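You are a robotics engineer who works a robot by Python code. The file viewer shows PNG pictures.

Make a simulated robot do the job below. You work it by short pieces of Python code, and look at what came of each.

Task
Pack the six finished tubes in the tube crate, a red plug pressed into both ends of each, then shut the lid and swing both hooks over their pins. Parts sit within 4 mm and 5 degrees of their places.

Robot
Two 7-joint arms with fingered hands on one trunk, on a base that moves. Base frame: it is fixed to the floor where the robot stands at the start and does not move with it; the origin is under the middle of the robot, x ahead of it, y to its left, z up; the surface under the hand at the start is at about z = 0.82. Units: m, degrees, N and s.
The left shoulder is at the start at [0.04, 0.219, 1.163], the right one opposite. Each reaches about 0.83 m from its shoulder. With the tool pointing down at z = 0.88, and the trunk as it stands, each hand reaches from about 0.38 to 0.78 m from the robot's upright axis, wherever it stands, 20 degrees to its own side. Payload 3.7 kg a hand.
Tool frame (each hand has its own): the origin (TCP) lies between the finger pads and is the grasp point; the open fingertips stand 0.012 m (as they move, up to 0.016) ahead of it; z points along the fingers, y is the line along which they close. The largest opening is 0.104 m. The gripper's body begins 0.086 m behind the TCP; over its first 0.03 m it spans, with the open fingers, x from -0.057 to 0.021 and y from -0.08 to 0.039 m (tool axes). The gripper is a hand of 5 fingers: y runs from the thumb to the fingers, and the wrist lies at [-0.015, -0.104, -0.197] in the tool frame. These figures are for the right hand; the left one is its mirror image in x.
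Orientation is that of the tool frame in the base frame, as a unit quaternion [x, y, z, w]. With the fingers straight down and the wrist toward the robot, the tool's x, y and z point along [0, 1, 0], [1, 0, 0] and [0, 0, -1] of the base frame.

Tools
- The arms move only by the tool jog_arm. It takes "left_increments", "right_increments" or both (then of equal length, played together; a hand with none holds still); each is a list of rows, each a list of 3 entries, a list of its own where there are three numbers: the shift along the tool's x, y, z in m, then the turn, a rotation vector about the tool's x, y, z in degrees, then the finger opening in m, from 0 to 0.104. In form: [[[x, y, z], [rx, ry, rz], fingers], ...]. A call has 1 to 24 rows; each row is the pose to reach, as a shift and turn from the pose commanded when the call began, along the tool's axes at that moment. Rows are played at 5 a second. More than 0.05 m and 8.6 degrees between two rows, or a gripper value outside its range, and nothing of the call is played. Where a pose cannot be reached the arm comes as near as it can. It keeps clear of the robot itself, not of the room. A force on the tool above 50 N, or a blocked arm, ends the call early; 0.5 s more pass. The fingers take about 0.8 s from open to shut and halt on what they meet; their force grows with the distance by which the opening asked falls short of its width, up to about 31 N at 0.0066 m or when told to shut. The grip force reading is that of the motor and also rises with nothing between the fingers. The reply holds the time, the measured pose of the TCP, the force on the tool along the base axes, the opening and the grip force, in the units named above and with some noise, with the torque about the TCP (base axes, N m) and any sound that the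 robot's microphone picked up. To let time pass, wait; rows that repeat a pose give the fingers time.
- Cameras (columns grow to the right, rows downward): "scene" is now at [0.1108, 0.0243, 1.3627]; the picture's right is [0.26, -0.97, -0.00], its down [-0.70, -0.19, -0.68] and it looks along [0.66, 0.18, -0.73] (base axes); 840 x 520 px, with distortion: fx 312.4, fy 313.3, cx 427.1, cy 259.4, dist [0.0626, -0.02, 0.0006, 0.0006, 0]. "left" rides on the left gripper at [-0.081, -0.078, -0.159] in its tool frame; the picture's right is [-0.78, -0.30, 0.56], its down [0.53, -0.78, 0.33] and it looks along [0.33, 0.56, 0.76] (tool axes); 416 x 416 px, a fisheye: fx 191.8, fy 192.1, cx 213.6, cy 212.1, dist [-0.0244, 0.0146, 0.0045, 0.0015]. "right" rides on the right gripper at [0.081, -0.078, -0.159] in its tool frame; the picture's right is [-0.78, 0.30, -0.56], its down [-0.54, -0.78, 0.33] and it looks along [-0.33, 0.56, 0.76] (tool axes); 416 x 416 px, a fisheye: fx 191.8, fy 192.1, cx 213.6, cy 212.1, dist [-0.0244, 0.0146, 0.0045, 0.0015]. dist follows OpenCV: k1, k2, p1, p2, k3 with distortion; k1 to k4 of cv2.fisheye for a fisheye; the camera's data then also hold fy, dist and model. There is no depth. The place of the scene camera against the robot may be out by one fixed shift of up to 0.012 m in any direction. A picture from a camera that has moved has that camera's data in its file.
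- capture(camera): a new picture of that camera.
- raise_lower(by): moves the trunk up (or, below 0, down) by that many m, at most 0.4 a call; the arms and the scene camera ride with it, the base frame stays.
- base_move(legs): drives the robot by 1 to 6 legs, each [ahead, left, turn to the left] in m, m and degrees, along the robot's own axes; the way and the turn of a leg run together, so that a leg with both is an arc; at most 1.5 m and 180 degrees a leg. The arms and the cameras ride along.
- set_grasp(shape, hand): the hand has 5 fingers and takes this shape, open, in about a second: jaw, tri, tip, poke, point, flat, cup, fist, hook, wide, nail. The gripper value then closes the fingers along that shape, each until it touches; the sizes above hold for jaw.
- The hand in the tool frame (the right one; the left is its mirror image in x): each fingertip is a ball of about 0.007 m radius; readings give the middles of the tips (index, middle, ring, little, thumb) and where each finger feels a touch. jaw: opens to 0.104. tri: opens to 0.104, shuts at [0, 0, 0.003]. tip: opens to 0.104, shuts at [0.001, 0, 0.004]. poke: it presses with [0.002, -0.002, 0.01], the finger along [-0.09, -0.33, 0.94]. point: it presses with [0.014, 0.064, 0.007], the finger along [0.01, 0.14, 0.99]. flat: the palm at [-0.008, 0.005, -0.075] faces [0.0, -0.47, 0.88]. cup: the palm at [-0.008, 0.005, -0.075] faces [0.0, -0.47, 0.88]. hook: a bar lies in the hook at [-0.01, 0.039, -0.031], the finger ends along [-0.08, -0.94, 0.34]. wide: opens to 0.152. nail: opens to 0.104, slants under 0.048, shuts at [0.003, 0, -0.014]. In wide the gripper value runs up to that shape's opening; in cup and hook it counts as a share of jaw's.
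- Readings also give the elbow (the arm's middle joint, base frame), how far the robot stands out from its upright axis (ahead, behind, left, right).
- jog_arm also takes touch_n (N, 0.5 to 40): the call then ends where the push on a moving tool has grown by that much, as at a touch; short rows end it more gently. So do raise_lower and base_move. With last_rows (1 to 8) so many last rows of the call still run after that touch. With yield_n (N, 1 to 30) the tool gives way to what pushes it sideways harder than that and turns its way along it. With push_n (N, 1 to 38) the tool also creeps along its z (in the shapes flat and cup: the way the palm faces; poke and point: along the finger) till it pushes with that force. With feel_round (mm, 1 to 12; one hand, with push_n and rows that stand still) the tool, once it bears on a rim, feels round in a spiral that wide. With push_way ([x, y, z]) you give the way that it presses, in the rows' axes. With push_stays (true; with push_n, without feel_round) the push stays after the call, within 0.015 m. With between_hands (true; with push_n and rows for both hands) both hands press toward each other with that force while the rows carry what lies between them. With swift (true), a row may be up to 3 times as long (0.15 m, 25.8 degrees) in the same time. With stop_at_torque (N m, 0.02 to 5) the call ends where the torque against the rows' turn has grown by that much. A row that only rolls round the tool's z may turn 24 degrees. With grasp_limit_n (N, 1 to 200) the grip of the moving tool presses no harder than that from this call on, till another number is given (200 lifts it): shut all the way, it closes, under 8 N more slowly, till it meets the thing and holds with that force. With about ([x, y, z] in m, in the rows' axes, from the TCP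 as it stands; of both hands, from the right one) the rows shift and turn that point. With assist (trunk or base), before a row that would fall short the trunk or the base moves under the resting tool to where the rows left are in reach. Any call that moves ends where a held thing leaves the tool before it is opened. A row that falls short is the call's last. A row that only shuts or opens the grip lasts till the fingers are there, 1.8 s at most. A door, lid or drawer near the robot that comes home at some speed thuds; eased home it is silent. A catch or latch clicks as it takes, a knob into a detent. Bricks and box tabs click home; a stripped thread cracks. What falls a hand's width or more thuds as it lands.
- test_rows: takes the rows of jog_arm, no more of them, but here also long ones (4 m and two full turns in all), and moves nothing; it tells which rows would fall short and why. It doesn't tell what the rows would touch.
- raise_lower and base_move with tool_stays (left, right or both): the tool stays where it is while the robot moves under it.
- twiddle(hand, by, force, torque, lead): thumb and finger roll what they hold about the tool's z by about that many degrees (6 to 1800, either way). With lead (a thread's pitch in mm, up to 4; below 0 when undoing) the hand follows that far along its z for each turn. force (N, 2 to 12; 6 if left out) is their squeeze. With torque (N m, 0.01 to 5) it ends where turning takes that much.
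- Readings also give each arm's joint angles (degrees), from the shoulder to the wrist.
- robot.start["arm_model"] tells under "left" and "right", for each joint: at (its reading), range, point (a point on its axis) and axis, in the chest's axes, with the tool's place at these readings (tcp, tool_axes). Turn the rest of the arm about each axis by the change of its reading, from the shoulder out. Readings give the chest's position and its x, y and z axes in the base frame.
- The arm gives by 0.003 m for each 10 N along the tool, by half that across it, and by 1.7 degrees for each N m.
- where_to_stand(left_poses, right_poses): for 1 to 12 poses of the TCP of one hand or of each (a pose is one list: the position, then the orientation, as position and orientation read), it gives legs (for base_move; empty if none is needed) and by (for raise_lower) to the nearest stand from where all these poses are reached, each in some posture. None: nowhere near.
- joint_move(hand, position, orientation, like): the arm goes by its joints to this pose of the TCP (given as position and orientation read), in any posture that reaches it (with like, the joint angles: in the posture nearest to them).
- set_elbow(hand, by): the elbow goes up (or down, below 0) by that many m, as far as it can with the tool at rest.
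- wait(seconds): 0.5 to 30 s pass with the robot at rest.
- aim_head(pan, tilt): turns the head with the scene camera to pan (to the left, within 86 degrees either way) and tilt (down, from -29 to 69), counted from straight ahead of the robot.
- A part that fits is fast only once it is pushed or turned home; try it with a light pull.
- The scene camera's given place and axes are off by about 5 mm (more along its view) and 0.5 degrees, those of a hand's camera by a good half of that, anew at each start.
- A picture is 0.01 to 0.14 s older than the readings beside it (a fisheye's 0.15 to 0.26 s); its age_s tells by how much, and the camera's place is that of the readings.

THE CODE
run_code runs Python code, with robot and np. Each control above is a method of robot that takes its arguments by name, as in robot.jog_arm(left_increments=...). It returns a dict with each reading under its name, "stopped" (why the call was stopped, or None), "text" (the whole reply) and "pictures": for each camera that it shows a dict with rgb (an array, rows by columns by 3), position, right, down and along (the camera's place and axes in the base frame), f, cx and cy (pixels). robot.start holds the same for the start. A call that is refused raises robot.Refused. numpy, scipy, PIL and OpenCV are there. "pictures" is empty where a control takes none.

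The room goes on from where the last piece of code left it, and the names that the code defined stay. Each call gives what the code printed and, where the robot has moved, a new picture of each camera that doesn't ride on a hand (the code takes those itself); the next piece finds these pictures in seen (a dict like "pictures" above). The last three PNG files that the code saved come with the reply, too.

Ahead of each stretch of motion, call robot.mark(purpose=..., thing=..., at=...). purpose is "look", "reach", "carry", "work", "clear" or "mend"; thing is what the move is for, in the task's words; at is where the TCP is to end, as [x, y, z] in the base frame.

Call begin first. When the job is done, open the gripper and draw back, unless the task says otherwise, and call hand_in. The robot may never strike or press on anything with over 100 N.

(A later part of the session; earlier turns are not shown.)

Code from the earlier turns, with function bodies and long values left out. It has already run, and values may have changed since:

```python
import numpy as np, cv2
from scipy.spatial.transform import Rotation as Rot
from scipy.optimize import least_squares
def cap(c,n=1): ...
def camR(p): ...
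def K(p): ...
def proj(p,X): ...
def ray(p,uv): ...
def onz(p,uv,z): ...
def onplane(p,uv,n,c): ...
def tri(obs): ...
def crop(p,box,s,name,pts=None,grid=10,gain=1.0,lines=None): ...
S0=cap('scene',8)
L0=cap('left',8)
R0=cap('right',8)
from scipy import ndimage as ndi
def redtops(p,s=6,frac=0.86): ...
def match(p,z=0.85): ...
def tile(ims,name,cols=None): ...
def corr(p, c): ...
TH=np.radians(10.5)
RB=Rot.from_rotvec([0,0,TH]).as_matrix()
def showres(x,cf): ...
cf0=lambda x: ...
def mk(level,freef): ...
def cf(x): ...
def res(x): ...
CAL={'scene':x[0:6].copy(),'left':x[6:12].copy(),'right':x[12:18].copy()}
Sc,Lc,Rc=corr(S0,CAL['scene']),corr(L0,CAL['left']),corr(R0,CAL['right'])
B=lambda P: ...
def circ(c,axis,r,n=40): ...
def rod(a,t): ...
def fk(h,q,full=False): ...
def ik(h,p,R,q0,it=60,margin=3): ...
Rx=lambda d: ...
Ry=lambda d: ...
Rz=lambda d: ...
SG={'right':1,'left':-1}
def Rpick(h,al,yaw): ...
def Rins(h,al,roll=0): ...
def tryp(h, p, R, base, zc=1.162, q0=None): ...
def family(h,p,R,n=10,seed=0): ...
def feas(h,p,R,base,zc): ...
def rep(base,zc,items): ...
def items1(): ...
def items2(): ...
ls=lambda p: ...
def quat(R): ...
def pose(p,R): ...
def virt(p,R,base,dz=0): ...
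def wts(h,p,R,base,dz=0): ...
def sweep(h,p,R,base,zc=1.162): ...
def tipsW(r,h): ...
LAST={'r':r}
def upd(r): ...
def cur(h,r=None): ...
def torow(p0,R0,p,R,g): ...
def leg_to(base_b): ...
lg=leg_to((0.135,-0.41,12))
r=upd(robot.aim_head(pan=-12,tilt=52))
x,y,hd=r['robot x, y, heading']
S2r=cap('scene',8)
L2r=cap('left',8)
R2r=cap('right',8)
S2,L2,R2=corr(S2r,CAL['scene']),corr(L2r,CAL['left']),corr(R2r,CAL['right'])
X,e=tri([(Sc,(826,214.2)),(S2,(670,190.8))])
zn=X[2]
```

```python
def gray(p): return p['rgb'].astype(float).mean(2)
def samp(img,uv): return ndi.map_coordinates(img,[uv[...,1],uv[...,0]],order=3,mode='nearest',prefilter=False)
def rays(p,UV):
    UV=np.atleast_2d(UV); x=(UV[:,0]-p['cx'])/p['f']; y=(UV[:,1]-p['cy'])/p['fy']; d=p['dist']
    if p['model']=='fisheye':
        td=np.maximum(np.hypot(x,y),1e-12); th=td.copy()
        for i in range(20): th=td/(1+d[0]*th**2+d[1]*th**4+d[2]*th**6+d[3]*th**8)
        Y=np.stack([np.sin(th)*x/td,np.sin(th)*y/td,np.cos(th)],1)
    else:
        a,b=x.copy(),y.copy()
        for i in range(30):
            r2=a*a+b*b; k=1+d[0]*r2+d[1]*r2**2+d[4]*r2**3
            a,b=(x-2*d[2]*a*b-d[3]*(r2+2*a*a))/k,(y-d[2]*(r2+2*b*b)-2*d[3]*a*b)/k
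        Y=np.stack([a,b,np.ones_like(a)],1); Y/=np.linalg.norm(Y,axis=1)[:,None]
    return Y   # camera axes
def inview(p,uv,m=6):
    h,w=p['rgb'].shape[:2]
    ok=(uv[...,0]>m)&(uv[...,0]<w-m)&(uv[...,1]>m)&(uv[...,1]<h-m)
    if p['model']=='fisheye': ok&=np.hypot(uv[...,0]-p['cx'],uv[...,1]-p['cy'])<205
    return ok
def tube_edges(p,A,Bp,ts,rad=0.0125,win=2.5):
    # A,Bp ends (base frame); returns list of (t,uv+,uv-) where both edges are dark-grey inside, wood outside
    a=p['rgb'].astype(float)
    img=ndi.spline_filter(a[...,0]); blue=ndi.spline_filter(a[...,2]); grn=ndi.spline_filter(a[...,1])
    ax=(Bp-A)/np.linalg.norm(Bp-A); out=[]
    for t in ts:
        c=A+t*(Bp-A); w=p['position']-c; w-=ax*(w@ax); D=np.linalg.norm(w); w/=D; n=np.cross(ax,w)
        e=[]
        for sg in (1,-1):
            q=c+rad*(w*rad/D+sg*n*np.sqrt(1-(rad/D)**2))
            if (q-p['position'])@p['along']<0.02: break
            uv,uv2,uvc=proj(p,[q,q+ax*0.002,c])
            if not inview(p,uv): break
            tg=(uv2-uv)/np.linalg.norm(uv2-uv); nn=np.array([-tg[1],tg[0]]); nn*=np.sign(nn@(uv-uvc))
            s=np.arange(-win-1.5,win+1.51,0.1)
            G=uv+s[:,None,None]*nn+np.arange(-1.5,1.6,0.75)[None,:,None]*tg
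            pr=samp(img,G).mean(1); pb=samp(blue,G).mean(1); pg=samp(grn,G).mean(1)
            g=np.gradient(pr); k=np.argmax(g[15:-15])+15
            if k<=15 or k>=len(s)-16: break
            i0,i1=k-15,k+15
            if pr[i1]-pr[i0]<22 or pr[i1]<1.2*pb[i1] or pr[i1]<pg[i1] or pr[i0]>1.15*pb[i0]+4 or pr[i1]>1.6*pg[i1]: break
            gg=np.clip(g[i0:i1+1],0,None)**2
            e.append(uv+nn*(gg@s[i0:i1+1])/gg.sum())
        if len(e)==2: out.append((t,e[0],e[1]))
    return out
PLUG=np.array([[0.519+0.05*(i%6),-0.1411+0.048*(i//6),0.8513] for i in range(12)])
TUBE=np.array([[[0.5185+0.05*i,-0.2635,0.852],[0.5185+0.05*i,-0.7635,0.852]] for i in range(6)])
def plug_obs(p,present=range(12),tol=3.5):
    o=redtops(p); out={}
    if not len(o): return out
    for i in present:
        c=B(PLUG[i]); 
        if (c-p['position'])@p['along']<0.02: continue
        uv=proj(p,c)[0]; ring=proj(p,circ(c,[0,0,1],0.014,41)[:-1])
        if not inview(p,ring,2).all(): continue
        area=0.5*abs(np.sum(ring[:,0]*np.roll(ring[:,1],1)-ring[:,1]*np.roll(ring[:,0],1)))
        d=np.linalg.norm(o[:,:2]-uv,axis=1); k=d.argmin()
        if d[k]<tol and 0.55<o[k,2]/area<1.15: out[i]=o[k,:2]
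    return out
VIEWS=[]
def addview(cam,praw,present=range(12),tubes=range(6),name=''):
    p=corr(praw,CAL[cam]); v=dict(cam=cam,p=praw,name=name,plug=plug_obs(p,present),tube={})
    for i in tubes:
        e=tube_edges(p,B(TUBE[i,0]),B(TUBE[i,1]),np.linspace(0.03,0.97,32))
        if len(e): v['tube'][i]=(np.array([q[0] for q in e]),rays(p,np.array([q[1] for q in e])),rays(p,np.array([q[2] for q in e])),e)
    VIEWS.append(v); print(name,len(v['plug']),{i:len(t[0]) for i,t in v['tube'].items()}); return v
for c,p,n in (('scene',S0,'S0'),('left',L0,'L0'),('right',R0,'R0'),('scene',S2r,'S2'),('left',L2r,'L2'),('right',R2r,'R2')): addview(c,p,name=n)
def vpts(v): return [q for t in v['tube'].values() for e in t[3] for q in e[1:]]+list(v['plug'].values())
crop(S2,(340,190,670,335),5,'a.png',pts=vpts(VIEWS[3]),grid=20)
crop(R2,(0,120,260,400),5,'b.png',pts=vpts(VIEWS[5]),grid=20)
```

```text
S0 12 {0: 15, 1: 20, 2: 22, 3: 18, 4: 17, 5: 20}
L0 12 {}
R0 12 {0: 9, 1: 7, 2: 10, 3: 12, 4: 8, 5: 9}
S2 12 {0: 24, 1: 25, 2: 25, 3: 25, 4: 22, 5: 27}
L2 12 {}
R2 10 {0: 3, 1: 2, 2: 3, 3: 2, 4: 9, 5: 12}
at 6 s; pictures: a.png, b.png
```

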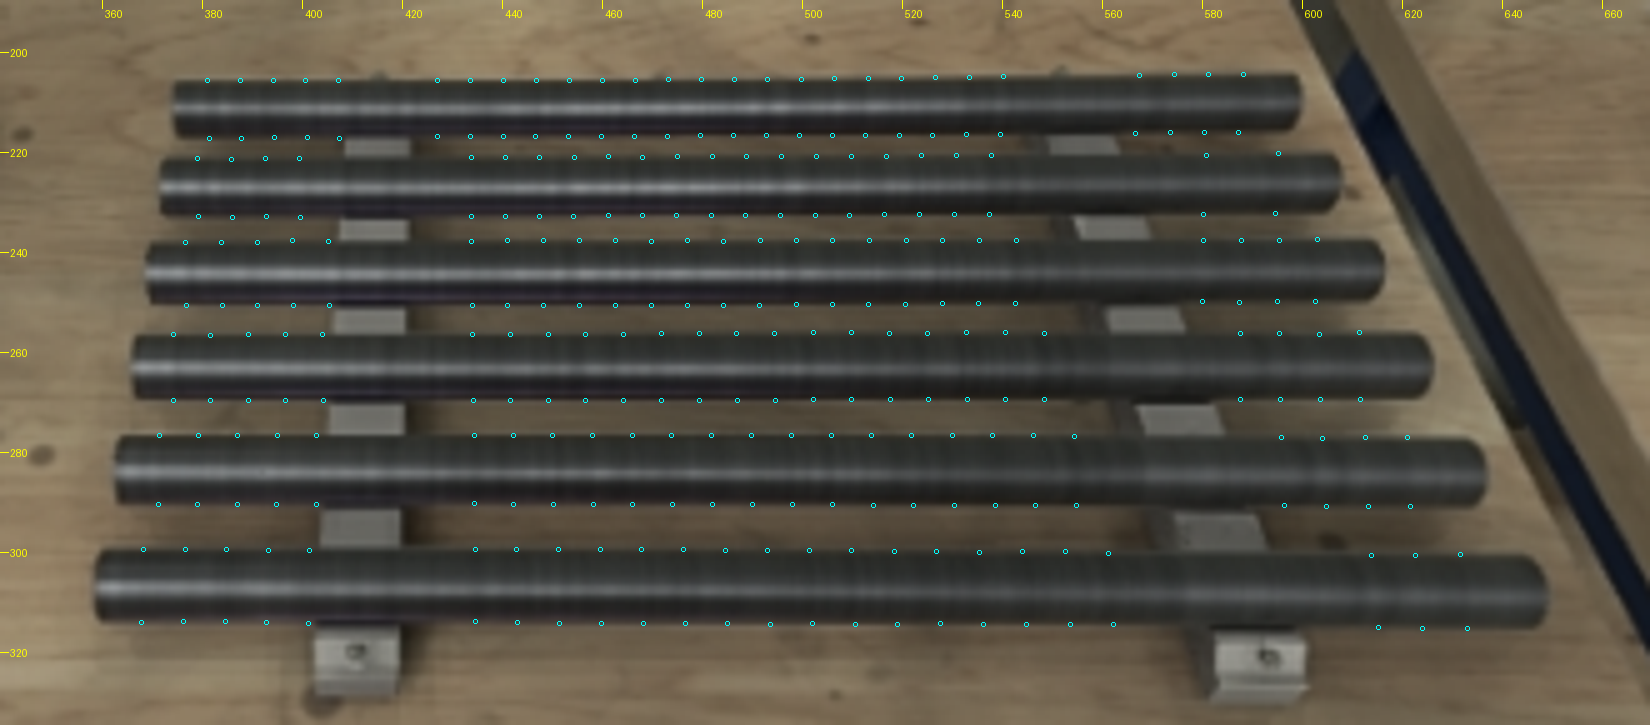

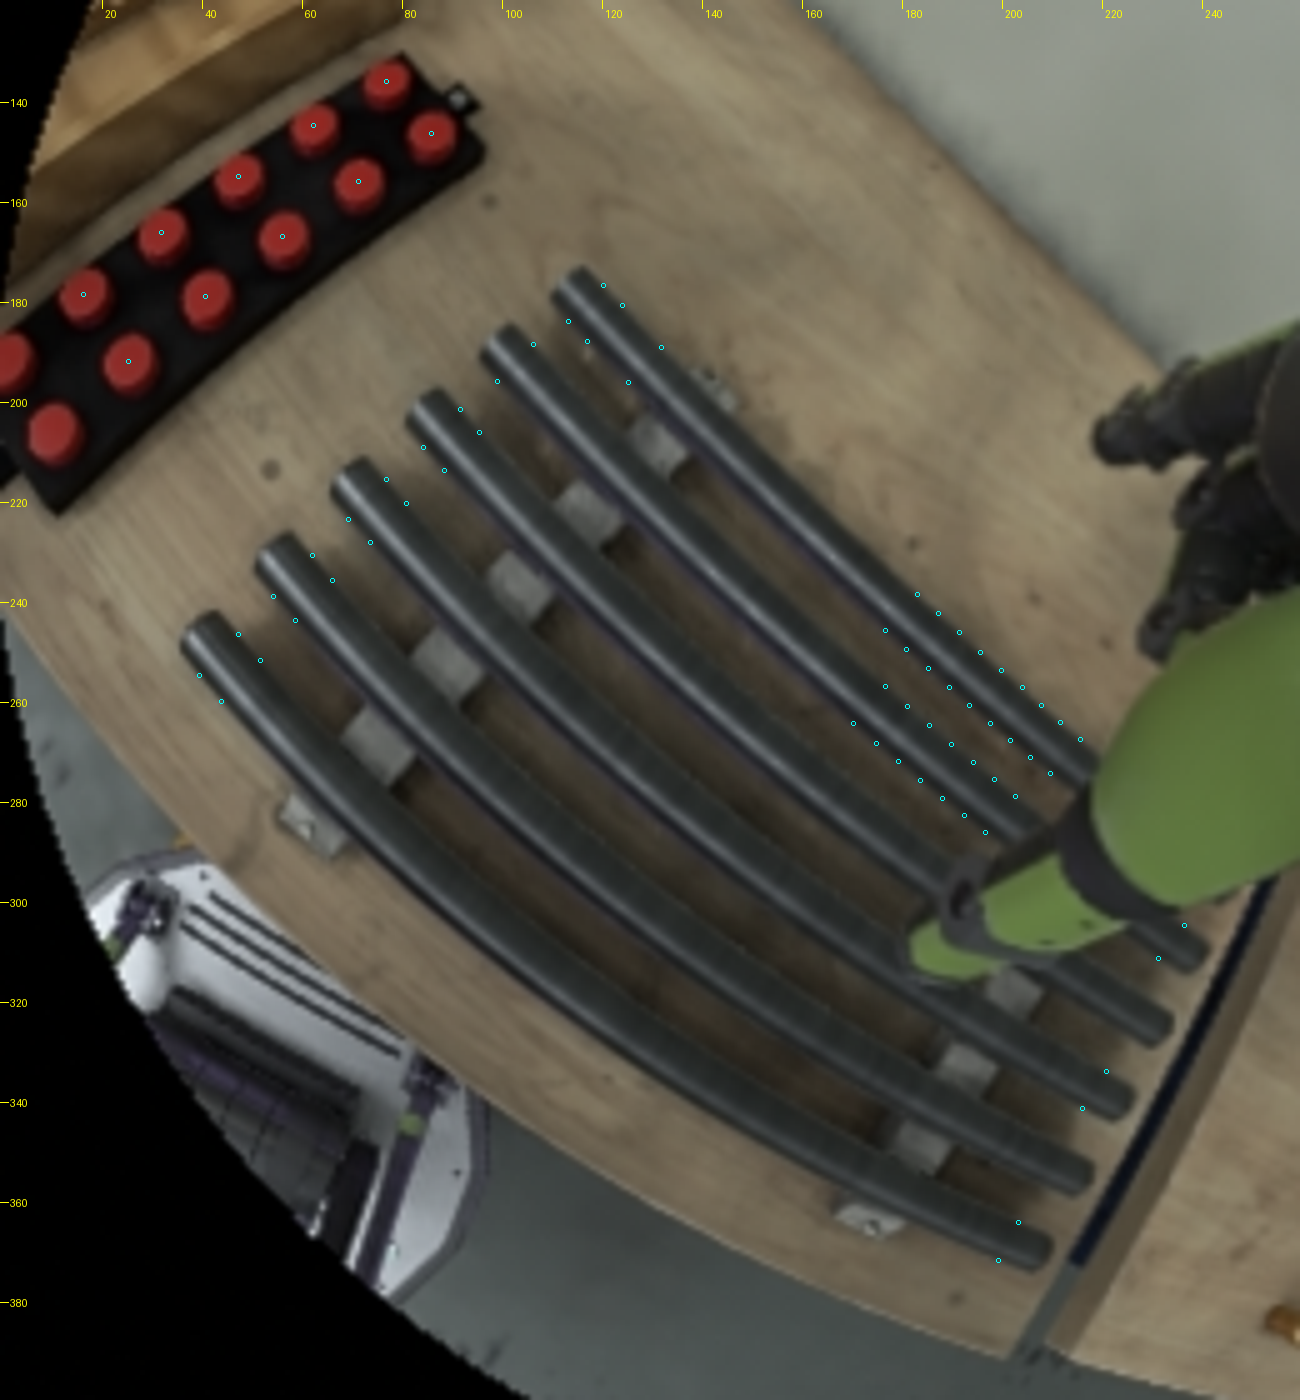

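```python
def tube_edges(p,A,Bp,ts,rad=0.0125,win=2.5):
    if '_sp' not in p or p['_spid']!=id(p['rgb']):
        p['_sp']=[ndi.spline_filter(p['rgb'][...,k].astype(float)) for k in range(3)]; p['_spid']=id(p['rgb'])
    ax=(Bp-A)/np.linalg.norm(Bp-A); out=[]
    for t in ts:
        c=A+t*(Bp-A); w=p['position']-c; w-=ax*(w@ax); D=np.linalg.norm(w); w/=D; n=np.cross(ax,w)
        e=[]
        for sg in (1,-1):
            q=c+rad*(w*rad/D+sg*n*np.sqrt(1-(rad/D)**2))
            if (q-p['position'])@p['along']<0.02: break
            uv,uv2,uvc=proj(p,[q,q+ax*0.002,c])
            if not inview(p,uv): break
            tg=(uv2-uv)/np.linalg.norm(uv2-uv); nn=np.array([-tg[1],tg[0]]); nn*=np.sign(nn@(uv-uvc))
            s=np.arange(-win-1.8,win+1.81,0.1)
            G=uv+s[:,None,None]*nn+np.arange(-1.5,1.6,0.75)[None,:,None]*tg
            C=np.stack([samp(p['_sp'][k],G).mean(1) for k in range(3)],1)
            f=C[:,0]-0.75*C[:,2]
            g=np.gradient(ndi.gaussian_filter1d(f,4)); k=np.argmax(g[18:-18])+18
            if k<=18 or k>=len(s)-19: break
            ci,co=C[k-18],C[k+18]
            if f[k+18]-f[k-18]<9 or co[0]<1.15*co[2] or co[0]<co[1] or ci[0]>1.15*ci[2]+5 or co[0]>1.6*co[1] or co[0]<ci[0]+8: break
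            d=co-ci; m=(C[k-18:k+19]-ci)@d/(d@d)
            j=np.nonzero((m[:-1]<0.5)&(m[1:]>=0.5))[0]
            if len(j)!=1: break
            j=j[0]; e.append(uv+nn*(s[k-18+j]+0.1*(0.5-m[j])/(m[j+1]-m[j])))
        if len(e)==2: out.append((t,e[0],e[1]))
    return out
VIEWS=[]
for c,p,n,st in (('scene',S0,'S0',0),('left',L0,'L0',0),('right',R0,'R0',0),('scene',S2r,'S2',1),('left',L2r,'L2',1),('right',R2r,'R2',1)): addview(c,p,name=n)['stand']=st
CAMS=['scene','left','right']
def model(x):
    tu,tv,tz,ty,ru,rz,ry=x[:7]
    PL=np.array([[0.05*(i%6)-0.125,0.048*(i//6)-0.024,0] for i in range(12)])@Rz(ty*57.3).T+[tu,tv,tz]
    TB=np.array([[[0.05*i-0.125,0.25,0],[0.05*i-0.125,-0.25,0]] for i in range(6)])@Rz(ry*57.3).T+[ru,-0.5145,rz]
    return PL,TB
def view_res(v,p,PL,TB,bias=None):
    r=[]; R=camR(p)
    if v['plug']:
        k=list(v['plug']); r+=list(((proj(p,B(PL[k]))-np.array([v['plug'][i] for i in k]))/0.15).ravel())
    for i,(ts,d1,d2,_) in v['tube'].items():
        A,Bp=B(TB[i]); ax=(Bp-A)/np.linalg.norm(Bp-A); C=A+ts[:,None]*(Bp-A)
        rng=np.linalg.norm(C-p['position'],axis=1); ds=[]
        for d in (d1,d2):
            n=np.cross(d@R.T,ax); n/=np.linalg.norm(n,axis=1)[:,None]; ds.append(n@(A-p['position']))
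        r+=list((ds[0]+ds[1])/2/rng*p['f']/0.25)
    return r
def stand_corr(p,c):
    q=dict(p); Rr=Rz(c[2]*57.3); q['position']=Rr@p['position']+[c[0],c[1],0]
    for k in ('right','down','along'): q[k]=Rr@p[k]
    return q
def bundle(views,ref=1,verbose=True):
    stands=sorted({v['stand'] for v in views}-{ref}); nS=len(stands)
    def cams(x):
        out=[]
        for j,v in enumerate(views):
            ci=CAMS.index(v['cam']); p=corr(v['p'],x[7+6*ci:13+6*ci]+x[25+3*nS+6*j:31+3*nS+6*j])
            if v['stand']!=ref: s=stands.index(v['stand']); p=stand_corr(p,x[25+3*s:28+3*s])
            out.append(p)
        return out
    def res(x):
        PL,TB=model(x); r=[]
        for v,p in zip(views,cams(x)): r+=view_res(v,p,PL,TB)
        pr=list(x[7:10]/0.005)+list(x[10:13]/np.radians(0.4))
        for o in (13,19): pr+=list(x[o:o+3]/0.002)+list(x[o+3:o+6]/np.radians(0.25))
        for s in range(nS): pr+=list(x[25+3*s:28+3*s]/[0.002,0.002,0.002])
        for j in range(len(views)):
            y=x[25+3*nS+6*j:31+3*nS+6*j]; pr+=list(y[:3]/0.0004)+list(y[3:]/np.radians(0.06))
        r=np.array(r); r=np.sign(r)*np.sqrt(2*(np.sqrt(1+r*r)-1))
        return np.r_[r,pr]
    x0=np.r_[0.644,-0.117,0.8513,0,0.6435,0.852,0,CAL['scene'],CAL['left'],CAL['right'],np.zeros(3*nS+6*len(views))]
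    s=least_squares(res,x0,x_scale=0.001); x=s.x
    cov=np.linalg.inv(s.jac.T@s.jac); sd=np.sqrt(np.diag(cov))
    if verbose:
        print('cost',s.cost,len(s.fun),'\nmodel',x[:7],'\nsd',sd[:7])
        for i,c in enumerate(CAMS): print(c,x[7+6*i:10+6*i]*1000,np.degrees(x[10+6*i:13+6*i]))
        print('stands',x[25:25+3*nS])
        PL,TB=model(x)
        for j,(v,p) in enumerate(zip(views,cams(x))):
            y=x[25+3*nS+6*j:31+3*nS+6*j]; print(v['name'],(y[:3]*1000).round(2),np.degrees(y[3:]).round(2),'rms',np.sqrt(np.mean(np.square(view_res(v,p,PL,TB)))).round(2))
    return x,cams(x)
xb,cs=bundle(VIEWS)
```

```text
S0 12 {0: 20, 1: 22, 2: 22, 3: 21, 4: 20, 5: 22}
L0 12 {5: 2}
R0 12 {0: 11, 1: 12, 2: 15, 3: 13, 4: 8, 5: 10}
S2 12 {0: 25, 1: 27, 2: 27, 3: 27, 4: 27, 5: 28}
L2 12 {5: 2}
R2 10 {0: 6, 1: 3, 2: 8, 3: 16, 4: 20, 5: 22}
cost 62.71299498114297 633 
model [ 0.644  -0.1182  0.8526 -0.0002  0.6441  0.8511 -0.0014] 
sd [0.0014 0.0014 0.0015 0.0024 0.0015 0.0015 0.0024]
scene [ 0.296   2.771  -0.4837] [ 0.2967 -0.4795  0.3548]
left [1.0507 2.0721 0.3112] [0.0772 0.1023 0.2154]
right [ 2.2564 -1.9915  0.4265] [ 0.179  -0.0046 -0.0572]
stands [ 0.0002  0.0001 -0.0005]
S0 [-0.01 -0.08 -0.02] [ 0.02 -0.01 -0.01] rms 0.37
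L0 [ 0.03 -0.02 -0.14] [0.03 0.02 0.01] rms 0.38
R0 [ 0.08 -0.13 -0.17] [0.04 0.02 0.01] rms 0.52
S2 [0.01 0.1  0.01] [-0.01  0.    0.01] rms 0.45
L2 [0.01 0.1  0.15] [-0.03 -0.02 -0.  ] rms 0.36
R2 [0.01 0.05 0.18] [-0.03 -0.02 -0.01] rms 0.68
at 6 s; pictures: none, as the robot has not moved
```

```python
from math import comb
def adopt(x):
    global PLUG,TUBE
    for i,c in enumerate(CAMS): CAL[c]=x[7+6*i:13+6*i].copy()
    PLUG,TUBE=model(x)
adopt(xb)
def curB(h,r=None):
    p,R=cur(h,r); return RB.T@p,RB.T@R
def sstep(s,a,b):
    t=np.clip((s-a)/(b-a),0,1); return t*t*(3-2*t)
def bez(C,s):
    n=len(C)-1; return sum(comb(n,k)*s**k*(1-s)**(n-k)*np.array(C[k],float) for k in range(n+1))
def mkpath(C,Ra,Rb_,g0,g1,rot=(0,1),gr=(0,0.6)):
    rv=Rot.from_matrix(Ra.T@Rb_).as_rotvec()
    def f(s):
        t=np.clip((s-rot[0])/(rot[1]-rot[0]),0,1); t=0.6*t+0.4*t*t*(3-2*t)
        return bez(C,s),Ra@Rot.from_rotvec(rv*t).as_matrix(),g0+(g1-g0)*sstep(s,*gr)
    return f
def pcost(f,M=200):
    S=np.linspace(0,1,M+1); P=[f(s) for s in S]
    c=[max(np.linalg.norm(b[0]-a[0])/0.049,np.degrees(Rot.from_matrix(a[1].T@b[1]).magnitude())/8.45,1e-7) for a,b in zip(P,P[1:])]
    return S,np.r_[0,np.cumsum(c)]
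def prof(N,a=2.5,b=3.0):
    j=np.arange(N); return np.minimum(1,np.minimum((j+0.7)/a,(N-j-0.4)/b))
def need(f,speed=1.0):
    S,C=pcost(f); N=1
    while C[-1]/prof(N).sum()*prof(N).max()>speed: N+=1
    return N
def sample(f,N):
    S,C=pcost(f); w=prof(N); t=np.cumsum(w)/w.sum()*C[-1]
    return [f(s) for s in np.interp(t,C,S)]
HP=[((0,0.02,0.005),0.008),((0,-0.02,0.005),0.009),((0.012,0.045,-0.06),0.012),((-0.045,0.02,-0.045),0.01),((-0.027,0.02,-0.033),0.01),((-0.01,0.02,-0.028),0.01),
    ((0.005,-0.04,-0.07),0.018),((-0.04,0,-0.095),0.02),((0.087,-0.088,-0.172),0.032),((-0.015,-0.104,-0.197),0.06),((-0.015,-0.065,-0.145),0.045)]
HN=['index','thumb','idxknuckle','little','ring','middle','thenar','palm','camera','wrist','flange']
BOX={'table':((0.446,-0.814,0.78),(1.06,0.57,0.823)),'tubes':((0.506,-0.765,0.82),(0.782,-0.263,0.864)),'tray':((0.494,-0.162,0.82),(0.794,-0.074,0.8525)),
     'crateR':((0.481,-0.038,0.82),(0.815,-0.026,0.885)),'crateL':((0.481,0.519,0.82),(0.815,0.532,0.885)),'crateF':((0.481,-0.038,0.82),(0.494,0.532,0.885)),'crateB':((0.803,-0.038,0.82),(0.83,0.532,0.885)),
     'lid1':((0.81,-0.038,0.88),(0.95,0.532,0.95)),'lid2':((0.83,-0.038,0.95),(0.95,0.532,1.07)),'lid3':((0.86,-0.038,1.07),(0.95,0.532,1.23))}
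def hpts(h,p,R): return np.array([p+R@(np.array(q)*[SG[h],1,1]) for q,_ in HP])
def clear(h,poses,show=3):
    best={}
    for k,(p,R,g) in enumerate(poses):
        for X,(q,rad),n in zip(hpts(h,p,R),HP,HN):
            for bn,(lo,hi) in BOX.items():
                d=np.linalg.norm(np.maximum(0,np.maximum(np.array(lo)-X,X-np.array(hi))))-rad
                if d<best.get((n,bn),(9,))[0]: best[(n,bn)]=(round(d*1000),k)
    return sorted(best.items(),key=lambda a:a[1])[:show]
def clear(h,poses,show=4):
    best={}
    for k,(p,R,g) in enumerate(poses):
        for X,(q,rad),n in zip(hpts(h,p,R),HP,HN):
            for bn,(lo,hi) in BOX.items():
                d=1000*(np.linalg.norm(np.maximum(0,np.maximum(np.array(lo)-X,X-np.array(hi))))-rad)
                if d<best.get((n,bn),(9e9,))[0]: best[(n,bn)]=(round(float(d),1),k)
    return sorted(best.items(),key=lambda a:a[1])[:show]
def handgap(PL_,PR_):
    rad=np.array([r for _,r in HP])
    return min((np.linalg.norm(hpts('left',a[0],a[1])[:,None]-hpts('right',b[0],b[1])[None],axis=2)-rad[:,None]-rad[None]).min() for a,b in zip(PL_,PR_))
GR={'left':0.104,'right':0.104}
def mkrows(seqs,start=None):
    kw={}
    for h,ps in seqs.items():
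        p0,R0_=(start or {}).get(h) or curB(h)
        kw[h+'_increments']=[torow(p0,R0_,p,R,g) for p,R,g in ps]
    return kw
def test(seqs): 
    t=robot.test_rows(**mkrows(seqs))['text']; return ' | '.join(l for l in t.split('\n') if 'fingertips at' not in l)
def brief(r,hs=('left','right')):
    for h in hs:
        p,R=curB(h,r)
        print(f"  {h[0].upper()} p{p} F{(RB.T@np.array(r[h+'_wrist_force'])).round(1)} T{(RB.T@np.array(r[h+'_wrist_torque'])).round(2)} gap {r[h+'_finger_gap']} gf {r[h+'_finger_force']} elbow{(RB.T@np.array(r[h+'_elbow'])).round(2)} q{np.round(r[h+'_joint angles']).astype(int)}")
    ex=[l for l in r['text'].split('\n') if not any(l.startswith(k) for k in ('time_s','left_position','right_position','left_orientation','right_orientation','left_wrist_force:','right_wrist_force:','left_wrist_torque:','right_wrist_torque:','left_finger_','right_finger_','left_shape','right_shape','left_fingertips','right_fingertips','left_joint','right_joint','left_elbow','right_elbow','trunk travel','robot x','stands out','chest','head pan'))]
    print('  t',r['time_s'],'chest z',r['chest position'][2],'stopped:',r['stopped'],ex)
def go(seqs,quiet=False,start=None,**kw):
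    r=upd(robot.jog_arm(**mkrows(seqs,start),**kw))
    for h,ps in seqs.items(): GR[h]=ps[-1][2]
    if not quiet: brief(r,list(seqs))
    return r
def mark(purpose,thing,p): robot.mark(purpose=purpose,thing=thing,at=[float(v) for v in B(p)])
UP=np.array([0,0,1.]); AL=45; YAW={'right':115,'left':33}
PP=np.array([0,0,0.005])
def pickpose(h,i,dz=0):
    R=Rpick(h,AL,YAW[h]); return PLUG[i]+UP*(dz-0.003)-R@PP,R
p0,R0_=curB('right'); p1,R1_=pickpose('right',0,0.035)
f=mkpath([p0,p0+[-0.02,0.1,-0.03],p1+[0,-0.02,0.10],p1],R0_,R1_,0.104,0.038,rot=(0,0.9),gr=(0.1,0.7))
N=need(f,0.9); ps=sample(f,N); print(N,clear('right',ps),test({'right':ps}),handgap([curB('left')]*N,ps))
```

```text
18 [(('thumb', 'tray'), (23.1, 17)), (('index', 'tray'), (24.1, 17)), (('middle', 'tray'), (52.5, 17)), (('thumb', 'table'), (52.6, 17))] every row is in reach 0.15538855920230116
at 6 s; pictures: scene
```

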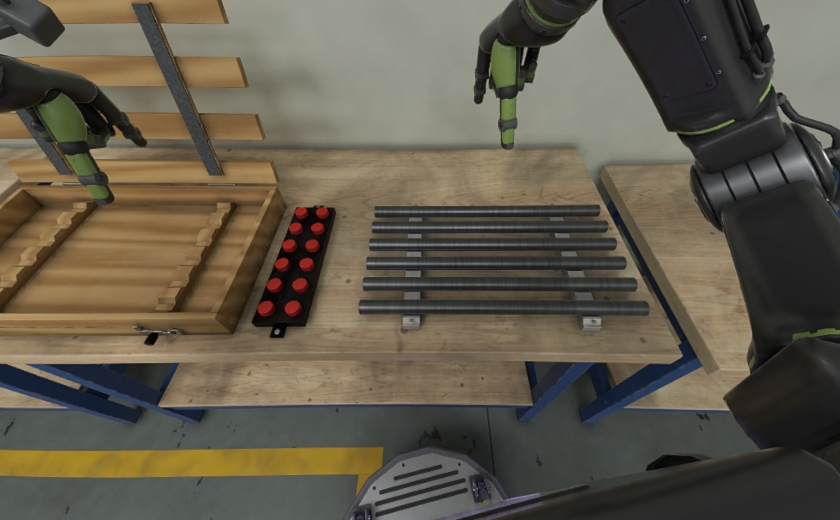

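```python
mark('reach','red plug',pickpose('right',0)[0])
r=go({'right':ps}); print(p1, r['right_fingertips'], np.degrees(Rot.from_matrix(curB('right')[1]@R1_.T).as_rotvec()))
R3r=cap('right',6); S3r=cap('scene',6); L3r=cap('left',6)
R3,S3,L3=corr(R3r,CAL['right']),corr(S3r,CAL['scene']),corr(L3r,CAL['left'])
def pl_lines(p,idx=range(12)): return [proj(p,B(circ(PLUG[i],[0,0,1],0.014))) for i in idx]
crop(R3,(0,0,416,416),3,'a.png',grid=20,lines=pl_lines(R3),pts=proj(R3,tipsW(r,'right')))
tile([crop(S3,(220,220,380,380),5,None,pts=proj(S3,tipsW(r,'right'))),crop(L3,(256,200,416,360),5,None,pts=proj(L3,tipsW(r,'right')))],'b.png')
```

```text
R p[ 0.5169 -0.1457  0.8899] F[-0.1 -0.1  0.2] T[-0.01  0.03 -0.04] gap 0.0372 gf 0.1 elbow[ 0.51 -0.58  1.05] q[ 69  11 -92 106  28 -48  -7]
  t 10.9 chest z 1.1624 stopped: None ["right joints allow a turn about the tool's z of: [90.0, -120.0]"]
[ 0.5158 -0.1437  0.8882] [[0.0011, 0.0258, 0.0035], [-0.0088, -0.0041, -0.0482], [-0.0245, -0.007, -0.0549], [-0.0374, -0.0075, -0.061], [0.0002, -0.0271, 0.0028]] [-0.1398 -0.0703 -0.1463]
at 11 s; pictures: scene, a.png, b.png
```

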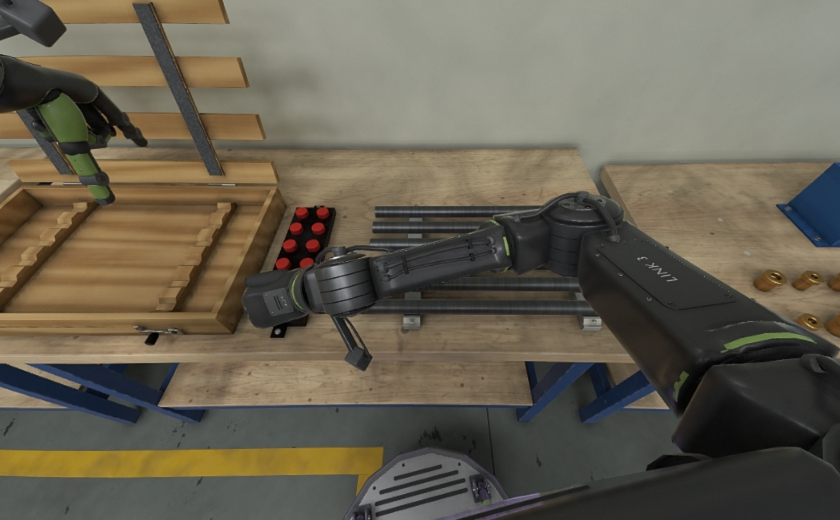

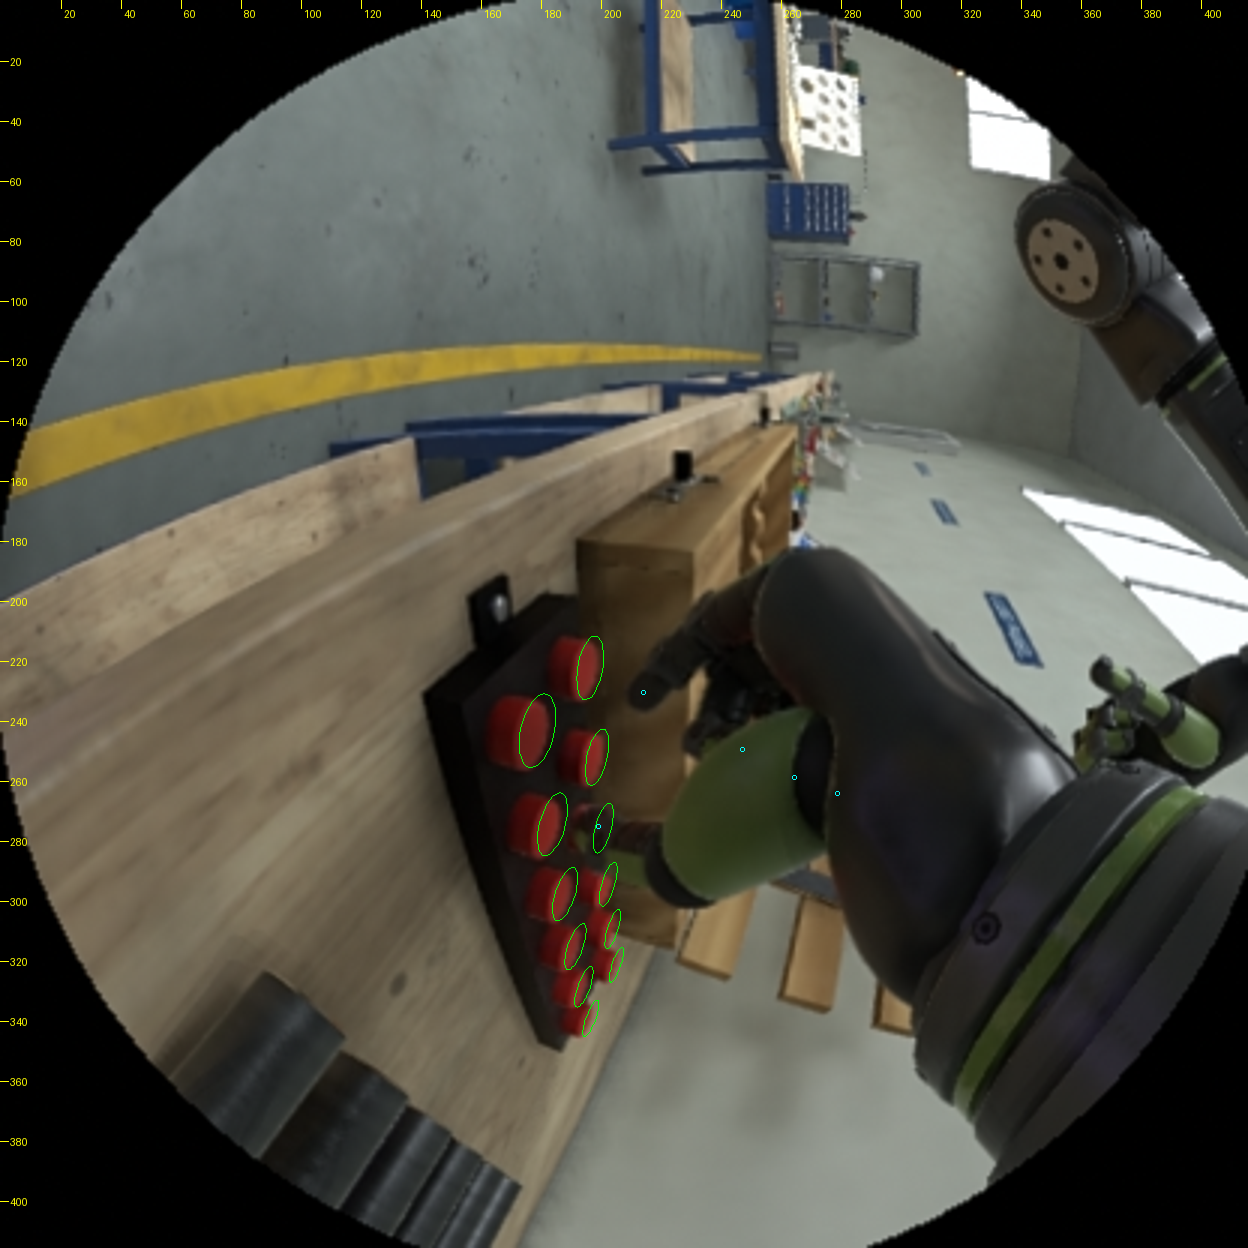

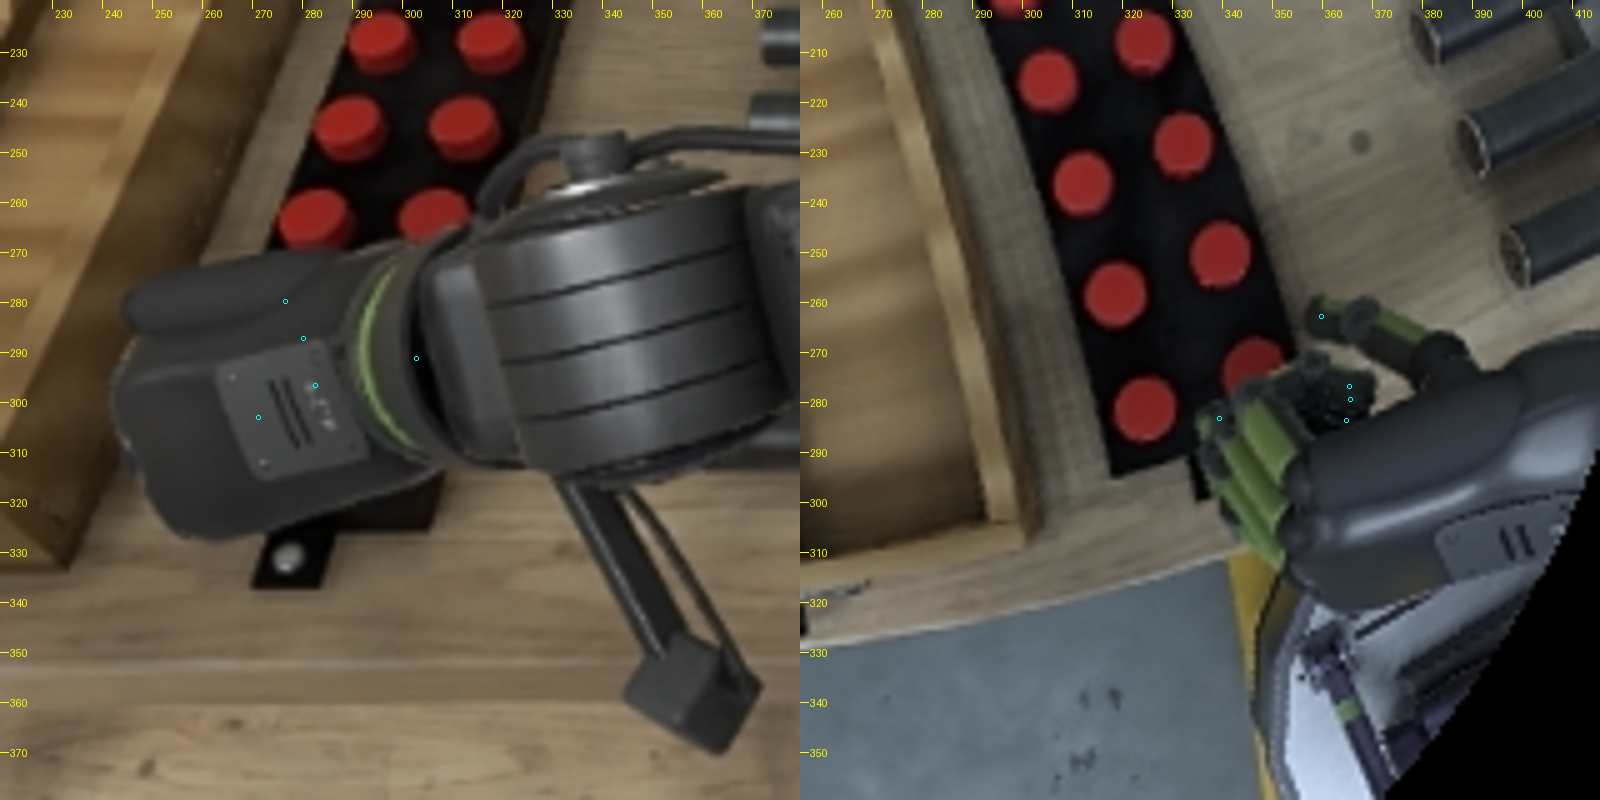

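```python
from scipy.spatial import ConvexHull
def sp3(p):
    if '_sp' not in p or p['_spid']!=id(p['rgb']):
        p['_sp']=[ndi.spline_filter(p['rgb'][...,k].astype(float)) for k in range(3)]; p['_spid']=id(p['rgb'])
    return p['_sp']
def frame(ax):
    ax=np.array(ax,float); ax/=np.linalg.norm(ax); a=np.cross(ax,[0.31,0.52,0.79]); a/=np.linalg.norm(a); return np.array([a,np.cross(ax,a),ax]).T
def contour(p,c,Fm,prof_,step=1.2):
    # solid of revolution, prof_: list of (h,r) rings (convex); returns local (angle,ring weights) for silhouette samples
    t=np.linspace(0,2*np.pi,72,endpoint=False)
    Lc_=np.concatenate([np.stack([r*np.cos(t),r*np.sin(t),h+0*t],1) for h,r in prof_]); ring=np.repeat(np.arange(len(prof_)),72); ang=np.tile(t,len(prof_))
    uv=proj(p,c+Lc_@Fm.T); hv=ConvexHull(uv).vertices; out=[]; acc=0; cen=uv.mean(0)
    for a,b in zip(hv,np.roll(hv,-1)):
        d=uv[b]-uv[a]; Ln=np.linalg.norm(d); n=np.array([d[1],-d[0]])/max(Ln,1e-9); n*=np.sign(n@(uv[a]-cen))
        while acc<Ln:
            w=acc/Ln; out.append((ring[a],ang[a],ring[b],ang[b],w,*(uv[a]+w*d),*n)); acc+=step
        acc-=Ln
    return np.array(out)
def cpts(Cn,c,Fm,prof_):
    P=np.array(prof_); f=lambda k,t:np.stack([P[k.astype(int),1]*np.cos(t),P[k.astype(int),1]*np.sin(t),P[k.astype(int),0]],1)
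    return c+((1-Cn[:,4:5])*f(Cn[:,0],Cn[:,1])+Cn[:,4:5]*f(Cn[:,2],Cn[:,3]))@Fm.T
def red_edges(p,Cn,win=2.5,hw=17):
    sp=sp3(p); s=np.arange(-win-hw/10,win+hw/10+0.01,0.1); G=Cn[:,None,5:7]+s[None,:,None]*Cn[:,None,7:9]
    C=np.stack([samp(sp[k],G) for k in range(3)],2); f=C[...,0]-C[...,1]
    isred=lambda c:c[0]>2.0*c[1] and c[0]>45
    ok=np.zeros(len(Cn),bool); uv=np.zeros((len(Cn),2)); iv=inview(p,Cn[:,5:7],5)
    for i in range(len(Cn)):
        if not iv[i]: continue
        g=-np.gradient(f[i]); k=np.argmax(g[hw:-hw])+hw
        if k<=hw or k>=len(s)-hw-1: continue
        ci,co=C[i,k-hw],C[i,k+hw]; fi,fo=f[i,k-hw],f[i,k+hw]
        if not isred(ci) or fi-fo<28 or fo>0.45*fi: continue
        m=(f[i,k-hw:k+hw+1]-fo)/(fi-fo); j=np.nonzero((m[:-1]>=0.5)&(m[1:]<0.5))[0]
        if len(j)!=1: continue
        j=j[0]; uv[i]=Cn[i,5:7]+Cn[i,7:9]*(s[k-hw+j]+0.1*(m[j]-0.5)/(m[j]-m[j+1])); ok[i]=True
    return Cn[ok],uv[ok]
HR,HH=0.014,0.010
def tray_fit(p,present,free_size=False,it=3,show=None):
    x=np.zeros(6); x[3]=HR; x[4]=HH; Fm=np.eye(3)   # shift of tray in bench frame, radius, height, edge bias px
    for k in range(it):
        obs=[]
        for i in present:
            c=B(PLUG[i]+x[:3])
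            if (c-p['position'])@p['along']<0.03: continue
            pr=[(0,x[3]),(-x[4],x[3])]
            Cn,uv=red_edges(p,contour(p,c,Fm,pr),win=3.0 if k==0 else 1.5)
            if len(Cn): obs.append((i,Cn,uv))
        def res(y):
            r=np.concatenate([((proj(p,cpts(Cn,B(PLUG[i]+y[:3]),Fm,[(0,y[3]),(-y[4],y[3])]))-uv)*Cn[:,7:9]).sum(1)+y[5]*1000 for i,Cn,uv in obs])/0.25
            s=0.002 if free_size else 1e-6
            return np.r_[r,(y[3]-HR)/s,(y[4]-HH)/s,y[5]/0.0003]
        s=least_squares(res,x,loss='cauchy',x_scale=0.001); x=s.x
    if show is not None: show+= [q for _,_,uv in obs for q in uv]
    return x,len(s.fun),np.sqrt(np.median(s.fun**2))*0.25
pts=[]
for p,n in ((R3,'R3'),(L3,'L3'),(corr(R2r,CAL['right']),'R2'),(corr(L2r,CAL['left']),'L2'),(corr(S2r,CAL['scene']),'S2')):
    x,nn,rm=tray_fit(p,range(12),True,show=pts if n=='R3' else None); print(n,x*1000,nn,rm)
crop(R3,(130,185,250,355),8,'a.png',pts=pts)
```

```text
R3 [ 1.3465 -2.3193 -1.4573 13.5188 12.699  -0.5642] 368 0.19255437427339456
L3 [ 1.16    0.1022  2.1306 12.9374  7.7858 -0.0002] 370 0.07730204201947642
R2 [ 0.4655  0.1954  1.4263 15.0668  5.9041 -0.7871] 303 0.12458803079468406
L2 [ 0.3393 -0.3434  1.9586 13.0556  7.6521 -0.0438] 385 0.0674246644914476
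S2 [ 0.877   0.1999  0.4539 12.466  11.4326  0.1496] 438 0.109328345302333
at 11 s; pictures: a.png
```

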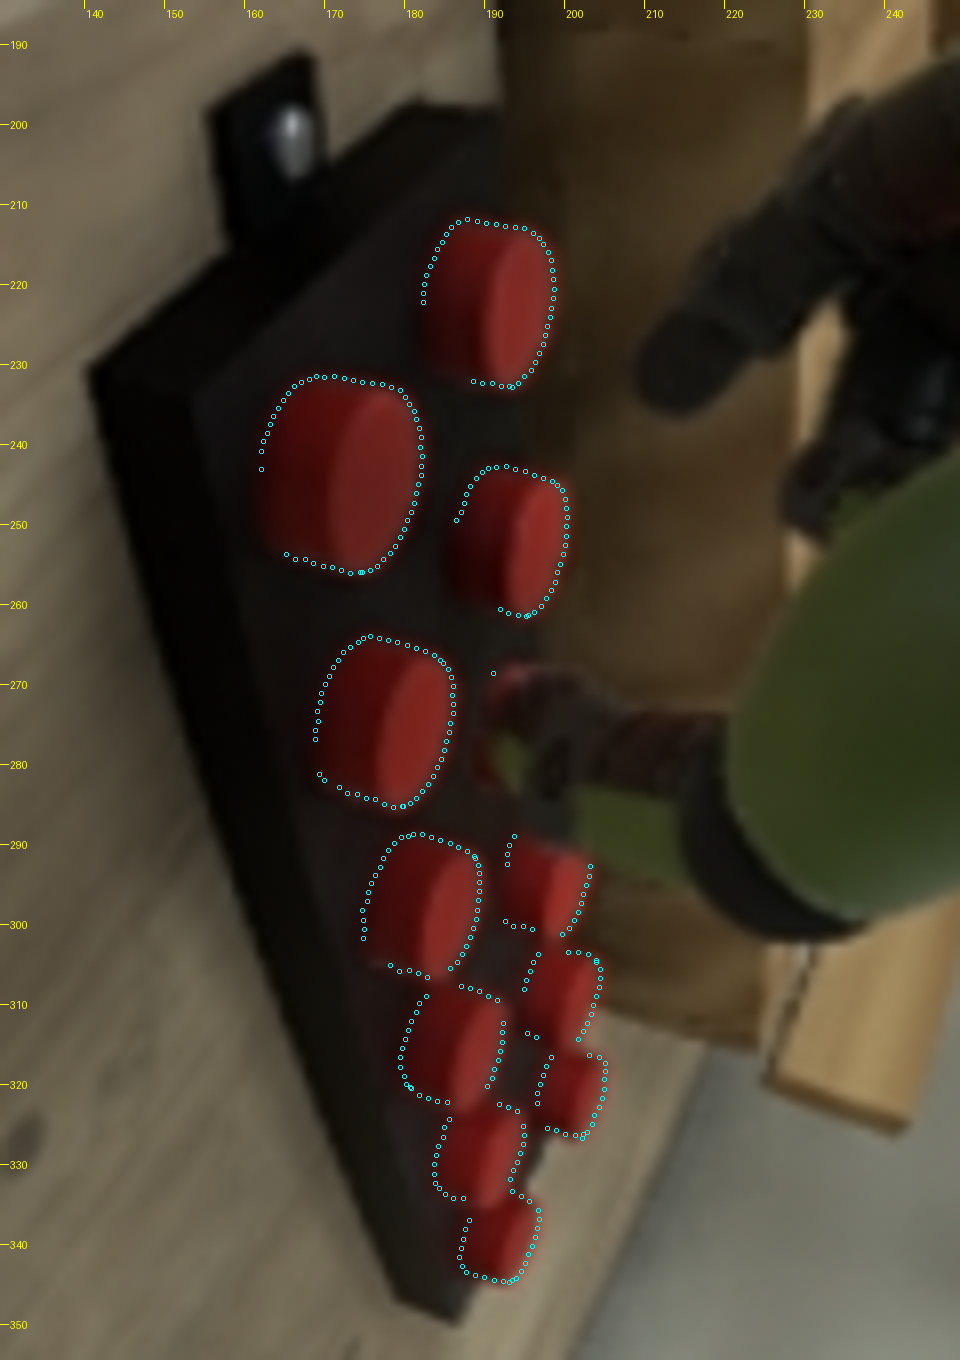

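```python
HR,HH=0.0135,0.012
def add_sil(v,present=range(12)):
    p=corr(v['p'],CAL[v['cam']]); sh=np.zeros(3)
    x,_,_=tray_fit(p,present); obs=[]
    for i in present:
        c=B(PLUG[i]+x[:3])
        if (c-p['position'])@p['along']<0.03: continue
        Cn,uv=red_edges(p,contour(p,c,np.eye(3),[(0,HR),(-HH,HR)],step=2.0),win=1.3)
        if len(Cn)>4: obs.append((i,Cn,uv))
    v['sil']=obs; return v
addview('right',R3r,name='R3',tubes=[])['stand']=1
VIEWS[-1]['plug']={}
for v in VIEWS: add_sil(v)
def sil_res(v,p,PL,hr,hh,bias):
    if not v.get('sil'): return []
    X=np.concatenate([cpts(Cn,B(PL[i]),np.eye(3),[(0,hr),(-hh,hr)]) for i,Cn,uv in v['sil']])
    uv=np.concatenate([o[2] for o in v['sil']]); n=np.concatenate([o[1][:,7:9] for o in v['sil']])
    return list((((proj(p,X)-uv)*n).sum(1)+bias)/0.5)
def bundle(views,ref=1,verbose=True,sp=0.0004,sr=0.06):
    stands=sorted({v['stand'] for v in views}-{ref}); nS=len(stands); nV=len(views)
    def cams(x):
        out=[]
        for j,v in enumerate(views):
            ci=CAMS.index(v['cam']); p=corr(v['p'],x[7+6*ci:13+6*ci]+x[25+3*nS+6*j:31+3*nS+6*j])
            if v['stand']!=ref: s=stands.index(v['stand']); p=stand_corr(p,x[25+3*s:28+3*s])
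            out.append(p)
        return out
    def res(x):
        PL,TB=model(x); r=[]
        for v,p in zip(views,cams(x)): r+=view_res(v,p,PL,TB)+sil_res(v,p,PL,x[-5],x[-4],1000*x[-3+CAMS.index(v['cam'])])
        pr=list(x[7:10]/0.005)+list(x[10:13]/np.radians(0.4))
        for o in (13,19): pr+=list(x[o:o+3]/0.002)+list(x[o+3:o+6]/np.radians(0.25))
        for s in range(nS): pr+=list(x[25+3*s:28+3*s]/[0.002,0.002,0.002])
        for j in range(nV):
            y=x[25+3*nS+6*j:31+3*nS+6*j]; pr+=list(y[:3]/sp)+list(y[3:]/np.radians(sr))
        r=np.array(r); r=np.sign(r)*np.sqrt(2*(np.sqrt(1+r*r)-1))
        return np.r_[r,pr,x[-3:]/0.0005]
    x0=np.r_[0.644,-0.117,0.8513,0,0.6435,0.852,0,CAL['scene'],CAL['left'],CAL['right'],np.zeros(3*nS+6*nV),HR,HH,0,0,0]
    s=least_squares(res,x0,x_scale=0.001); x=s.x
    sd=np.sqrt(np.diag(np.linalg.inv(s.jac.T@s.jac)))
    if verbose:
        print('cost',s.cost,len(s.fun),'\nmodel',x[:7],'\nsd',sd[:7],'\nhead r,h,bias',x[-5:]*1000)
        for i,c in enumerate(CAMS): print(c,x[7+6*i:10+6*i]*1000,np.degrees(x[10+6*i:13+6*i]))
        print('stands',x[25:25+3*nS]); PL,TB=model(x)
        for j,(v,p) in enumerate(zip(views,cams(x))):
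            y=x[25+3*nS+6*j:31+3*nS+6*j]; a=view_res(v,p,PL,TB); b=sil_res(v,p,PL,x[-5],x[-4],1000*x[-3+CAMS.index(v['cam'])])
            print(v['name'],(y[:3]*1000).round(2),np.degrees(y[3:]).round(2),'rms',[round(float(np.sqrt(np.mean(np.square(z)))),2) if len(z) else None for z in (a,b)])
    return x,cams(x)
xb,cs=bundle(VIEWS)
```

```text
R3 4 {}
cost 306.82895194669743 2223 
model [ 0.6441 -0.1199  0.8524  0.0038  0.6454  0.851   0.0031] 
sd [0.0007 0.0008 0.0012 0.002  0.0007 0.0013 0.0021] 
head r,h,bias [12.53   10.2648  0.1899  0.0676  0.127 ]
scene [ 3.6972  2.3801 -0.3398] [ 0.2698 -0.616   0.1633]
left [2.6273 2.175  1.142 ] [-0.0151  0.1531 -0.0374]
right [ 3.6358 -2.5904  1.5535] [ 0.1618  0.0085 -0.3826]
stands [-0.0007 -0.0002 -0.0005]
S0 [-0.09  0.12 -0.19] [-0.   -0.01 -0.01] rms [0.46, 0.44]
L0 [-0.06 -0.18 -0.14] [0.06 0.01 0.  ] rms [1.2, 0.47]
R0 [ 0.22 -0.27 -0.27] [0.07 0.04 0.01] rms [0.9, 0.53]
S2 [ 0.11 -0.11  0.19] [ 0.01 -0.    0.01] rms [0.5, 0.41]
L2 [0.16 0.27 0.19] [-0.06 -0.   -0.  ] rms [1.19, 0.43]
R2 [0.01 0.21 0.04] [-0.03 -0.05  0.04] rms [0.87, 0.7]
R3 [-0.09 -0.04  0.29] [-0.03  0.01 -0.07] rms [None, 0.69]
at 11 s; pictures: none, as the robot has not moved
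```

```python
adopt(xb); HR,HH=0.0128,0.0108
R3=corr(R3r,CAL['right']); print(proj(R3,tipsW(r,'right'))[[0,4]], PLUG[0])
L3=corr(L3r,CAL['left']); print(proj(L3,tipsW(r,'right'))[[0,4]])
print(tray_fit(R3,range(12))[0]*1000)
PP=np.array([0.0005,0,0.0035])
def pickpose(h,i,dz=0):
    R=Rpick(h,AL,YAW[h]); return PLUG[i]+UP*(dz-0.003)-R@(PP*[SG[h],1,1]),R
def line(h,p1,R1_=None,g=None,N=5,p0=None,R0_=None,ease=True):
    pc,Rc_=curB(h); p0=pc if p0 is None else p0; R0_=Rc_ if R0_ is None else R0_
    R1_=R0_ if R1_ is None else R1_; g=GR[h] if g is None else g
    rv=Rot.from_matrix(R0_.T@R1_).as_rotvec(); w=prof(N,1.5,2.5) if ease and N>2 else np.ones(N); t=np.cumsum(w)/w.sum()
    return [(p0+(p1-p0)*s,R0_@Rot.from_rotvec(rv*s).as_matrix(),g) for s in t]
p1,R1_=pickpose('right',0,0.008); p2,_=pickpose('right',0,-0.003)
ps=line('right',p1,R1_,N=4,ease=False)+line('right',p2,R1_,N=6,p0=p1,R0_=R1_,ease=False)
r=go({'right':ps},touch_n=2.5); print(pickpose('right',0)[0], r['right_fingertips'], (tipsW(r,'right')@RB)[[0,4]])
R4r=cap('right',6); R4=corr(R4r,CAL['right']); print(tray_fit(R4,range(12))[0]*1000)
L4=corr(cap('left',4),CAL['left'])
tile([crop(R4,(160,195,260,315),8,None,gain=1.6,lines=[proj(R4,circ(t,R4['along'],0.007)) for t in tipsW(r,'right')[[0,4]]]),crop(L4,(300,220,400,340),8,None,gain=1.4)],'a.png')
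```

```text
[[212.5096 230.9084]
 [197.1893 275.6142]] [ 0.5192 -0.1444  0.8524]
[[338.5193 283.627 ]
 [359.0531 263.2417]]
[ 0.5489  0.5171 -0.2379 12.8    10.8     0.1696]
  R p[ 0.5154 -0.1456  0.849 ] F[1.  0.5 0.4] T[ 0.01 -0.    0.01] gap 0.0372 gf 0.0 elbow[ 0.5  -0.58  1.03] q[ 65  10 -95 102  22 -44  -5]
  t 13.7 chest z 1.1626 stopped: None ['right_touch: [[0.0021, 0.0271, 0.0111], -, -, -, -]', "right joints allow a turn about the tool's z of: [80.0, -120.0]"]
[ 0.5173 -0.1453  0.8522] [[0.0006, 0.0254, 0.0043], [-0.0088, -0.0041, -0.0482], [-0.0245, -0.007, -0.0549], [-0.0374, -0.0075, -0.061], [0.0002, -0.0271, 0.0028]] [[ 0.5071 -0.1214  0.8455]
 [ 0.5285 -0.1694  0.8469]]
[ 1.022   1.3295 -0.3316 12.8    10.8     0.1759]
at 14 s; pictures: scene, a.png
```

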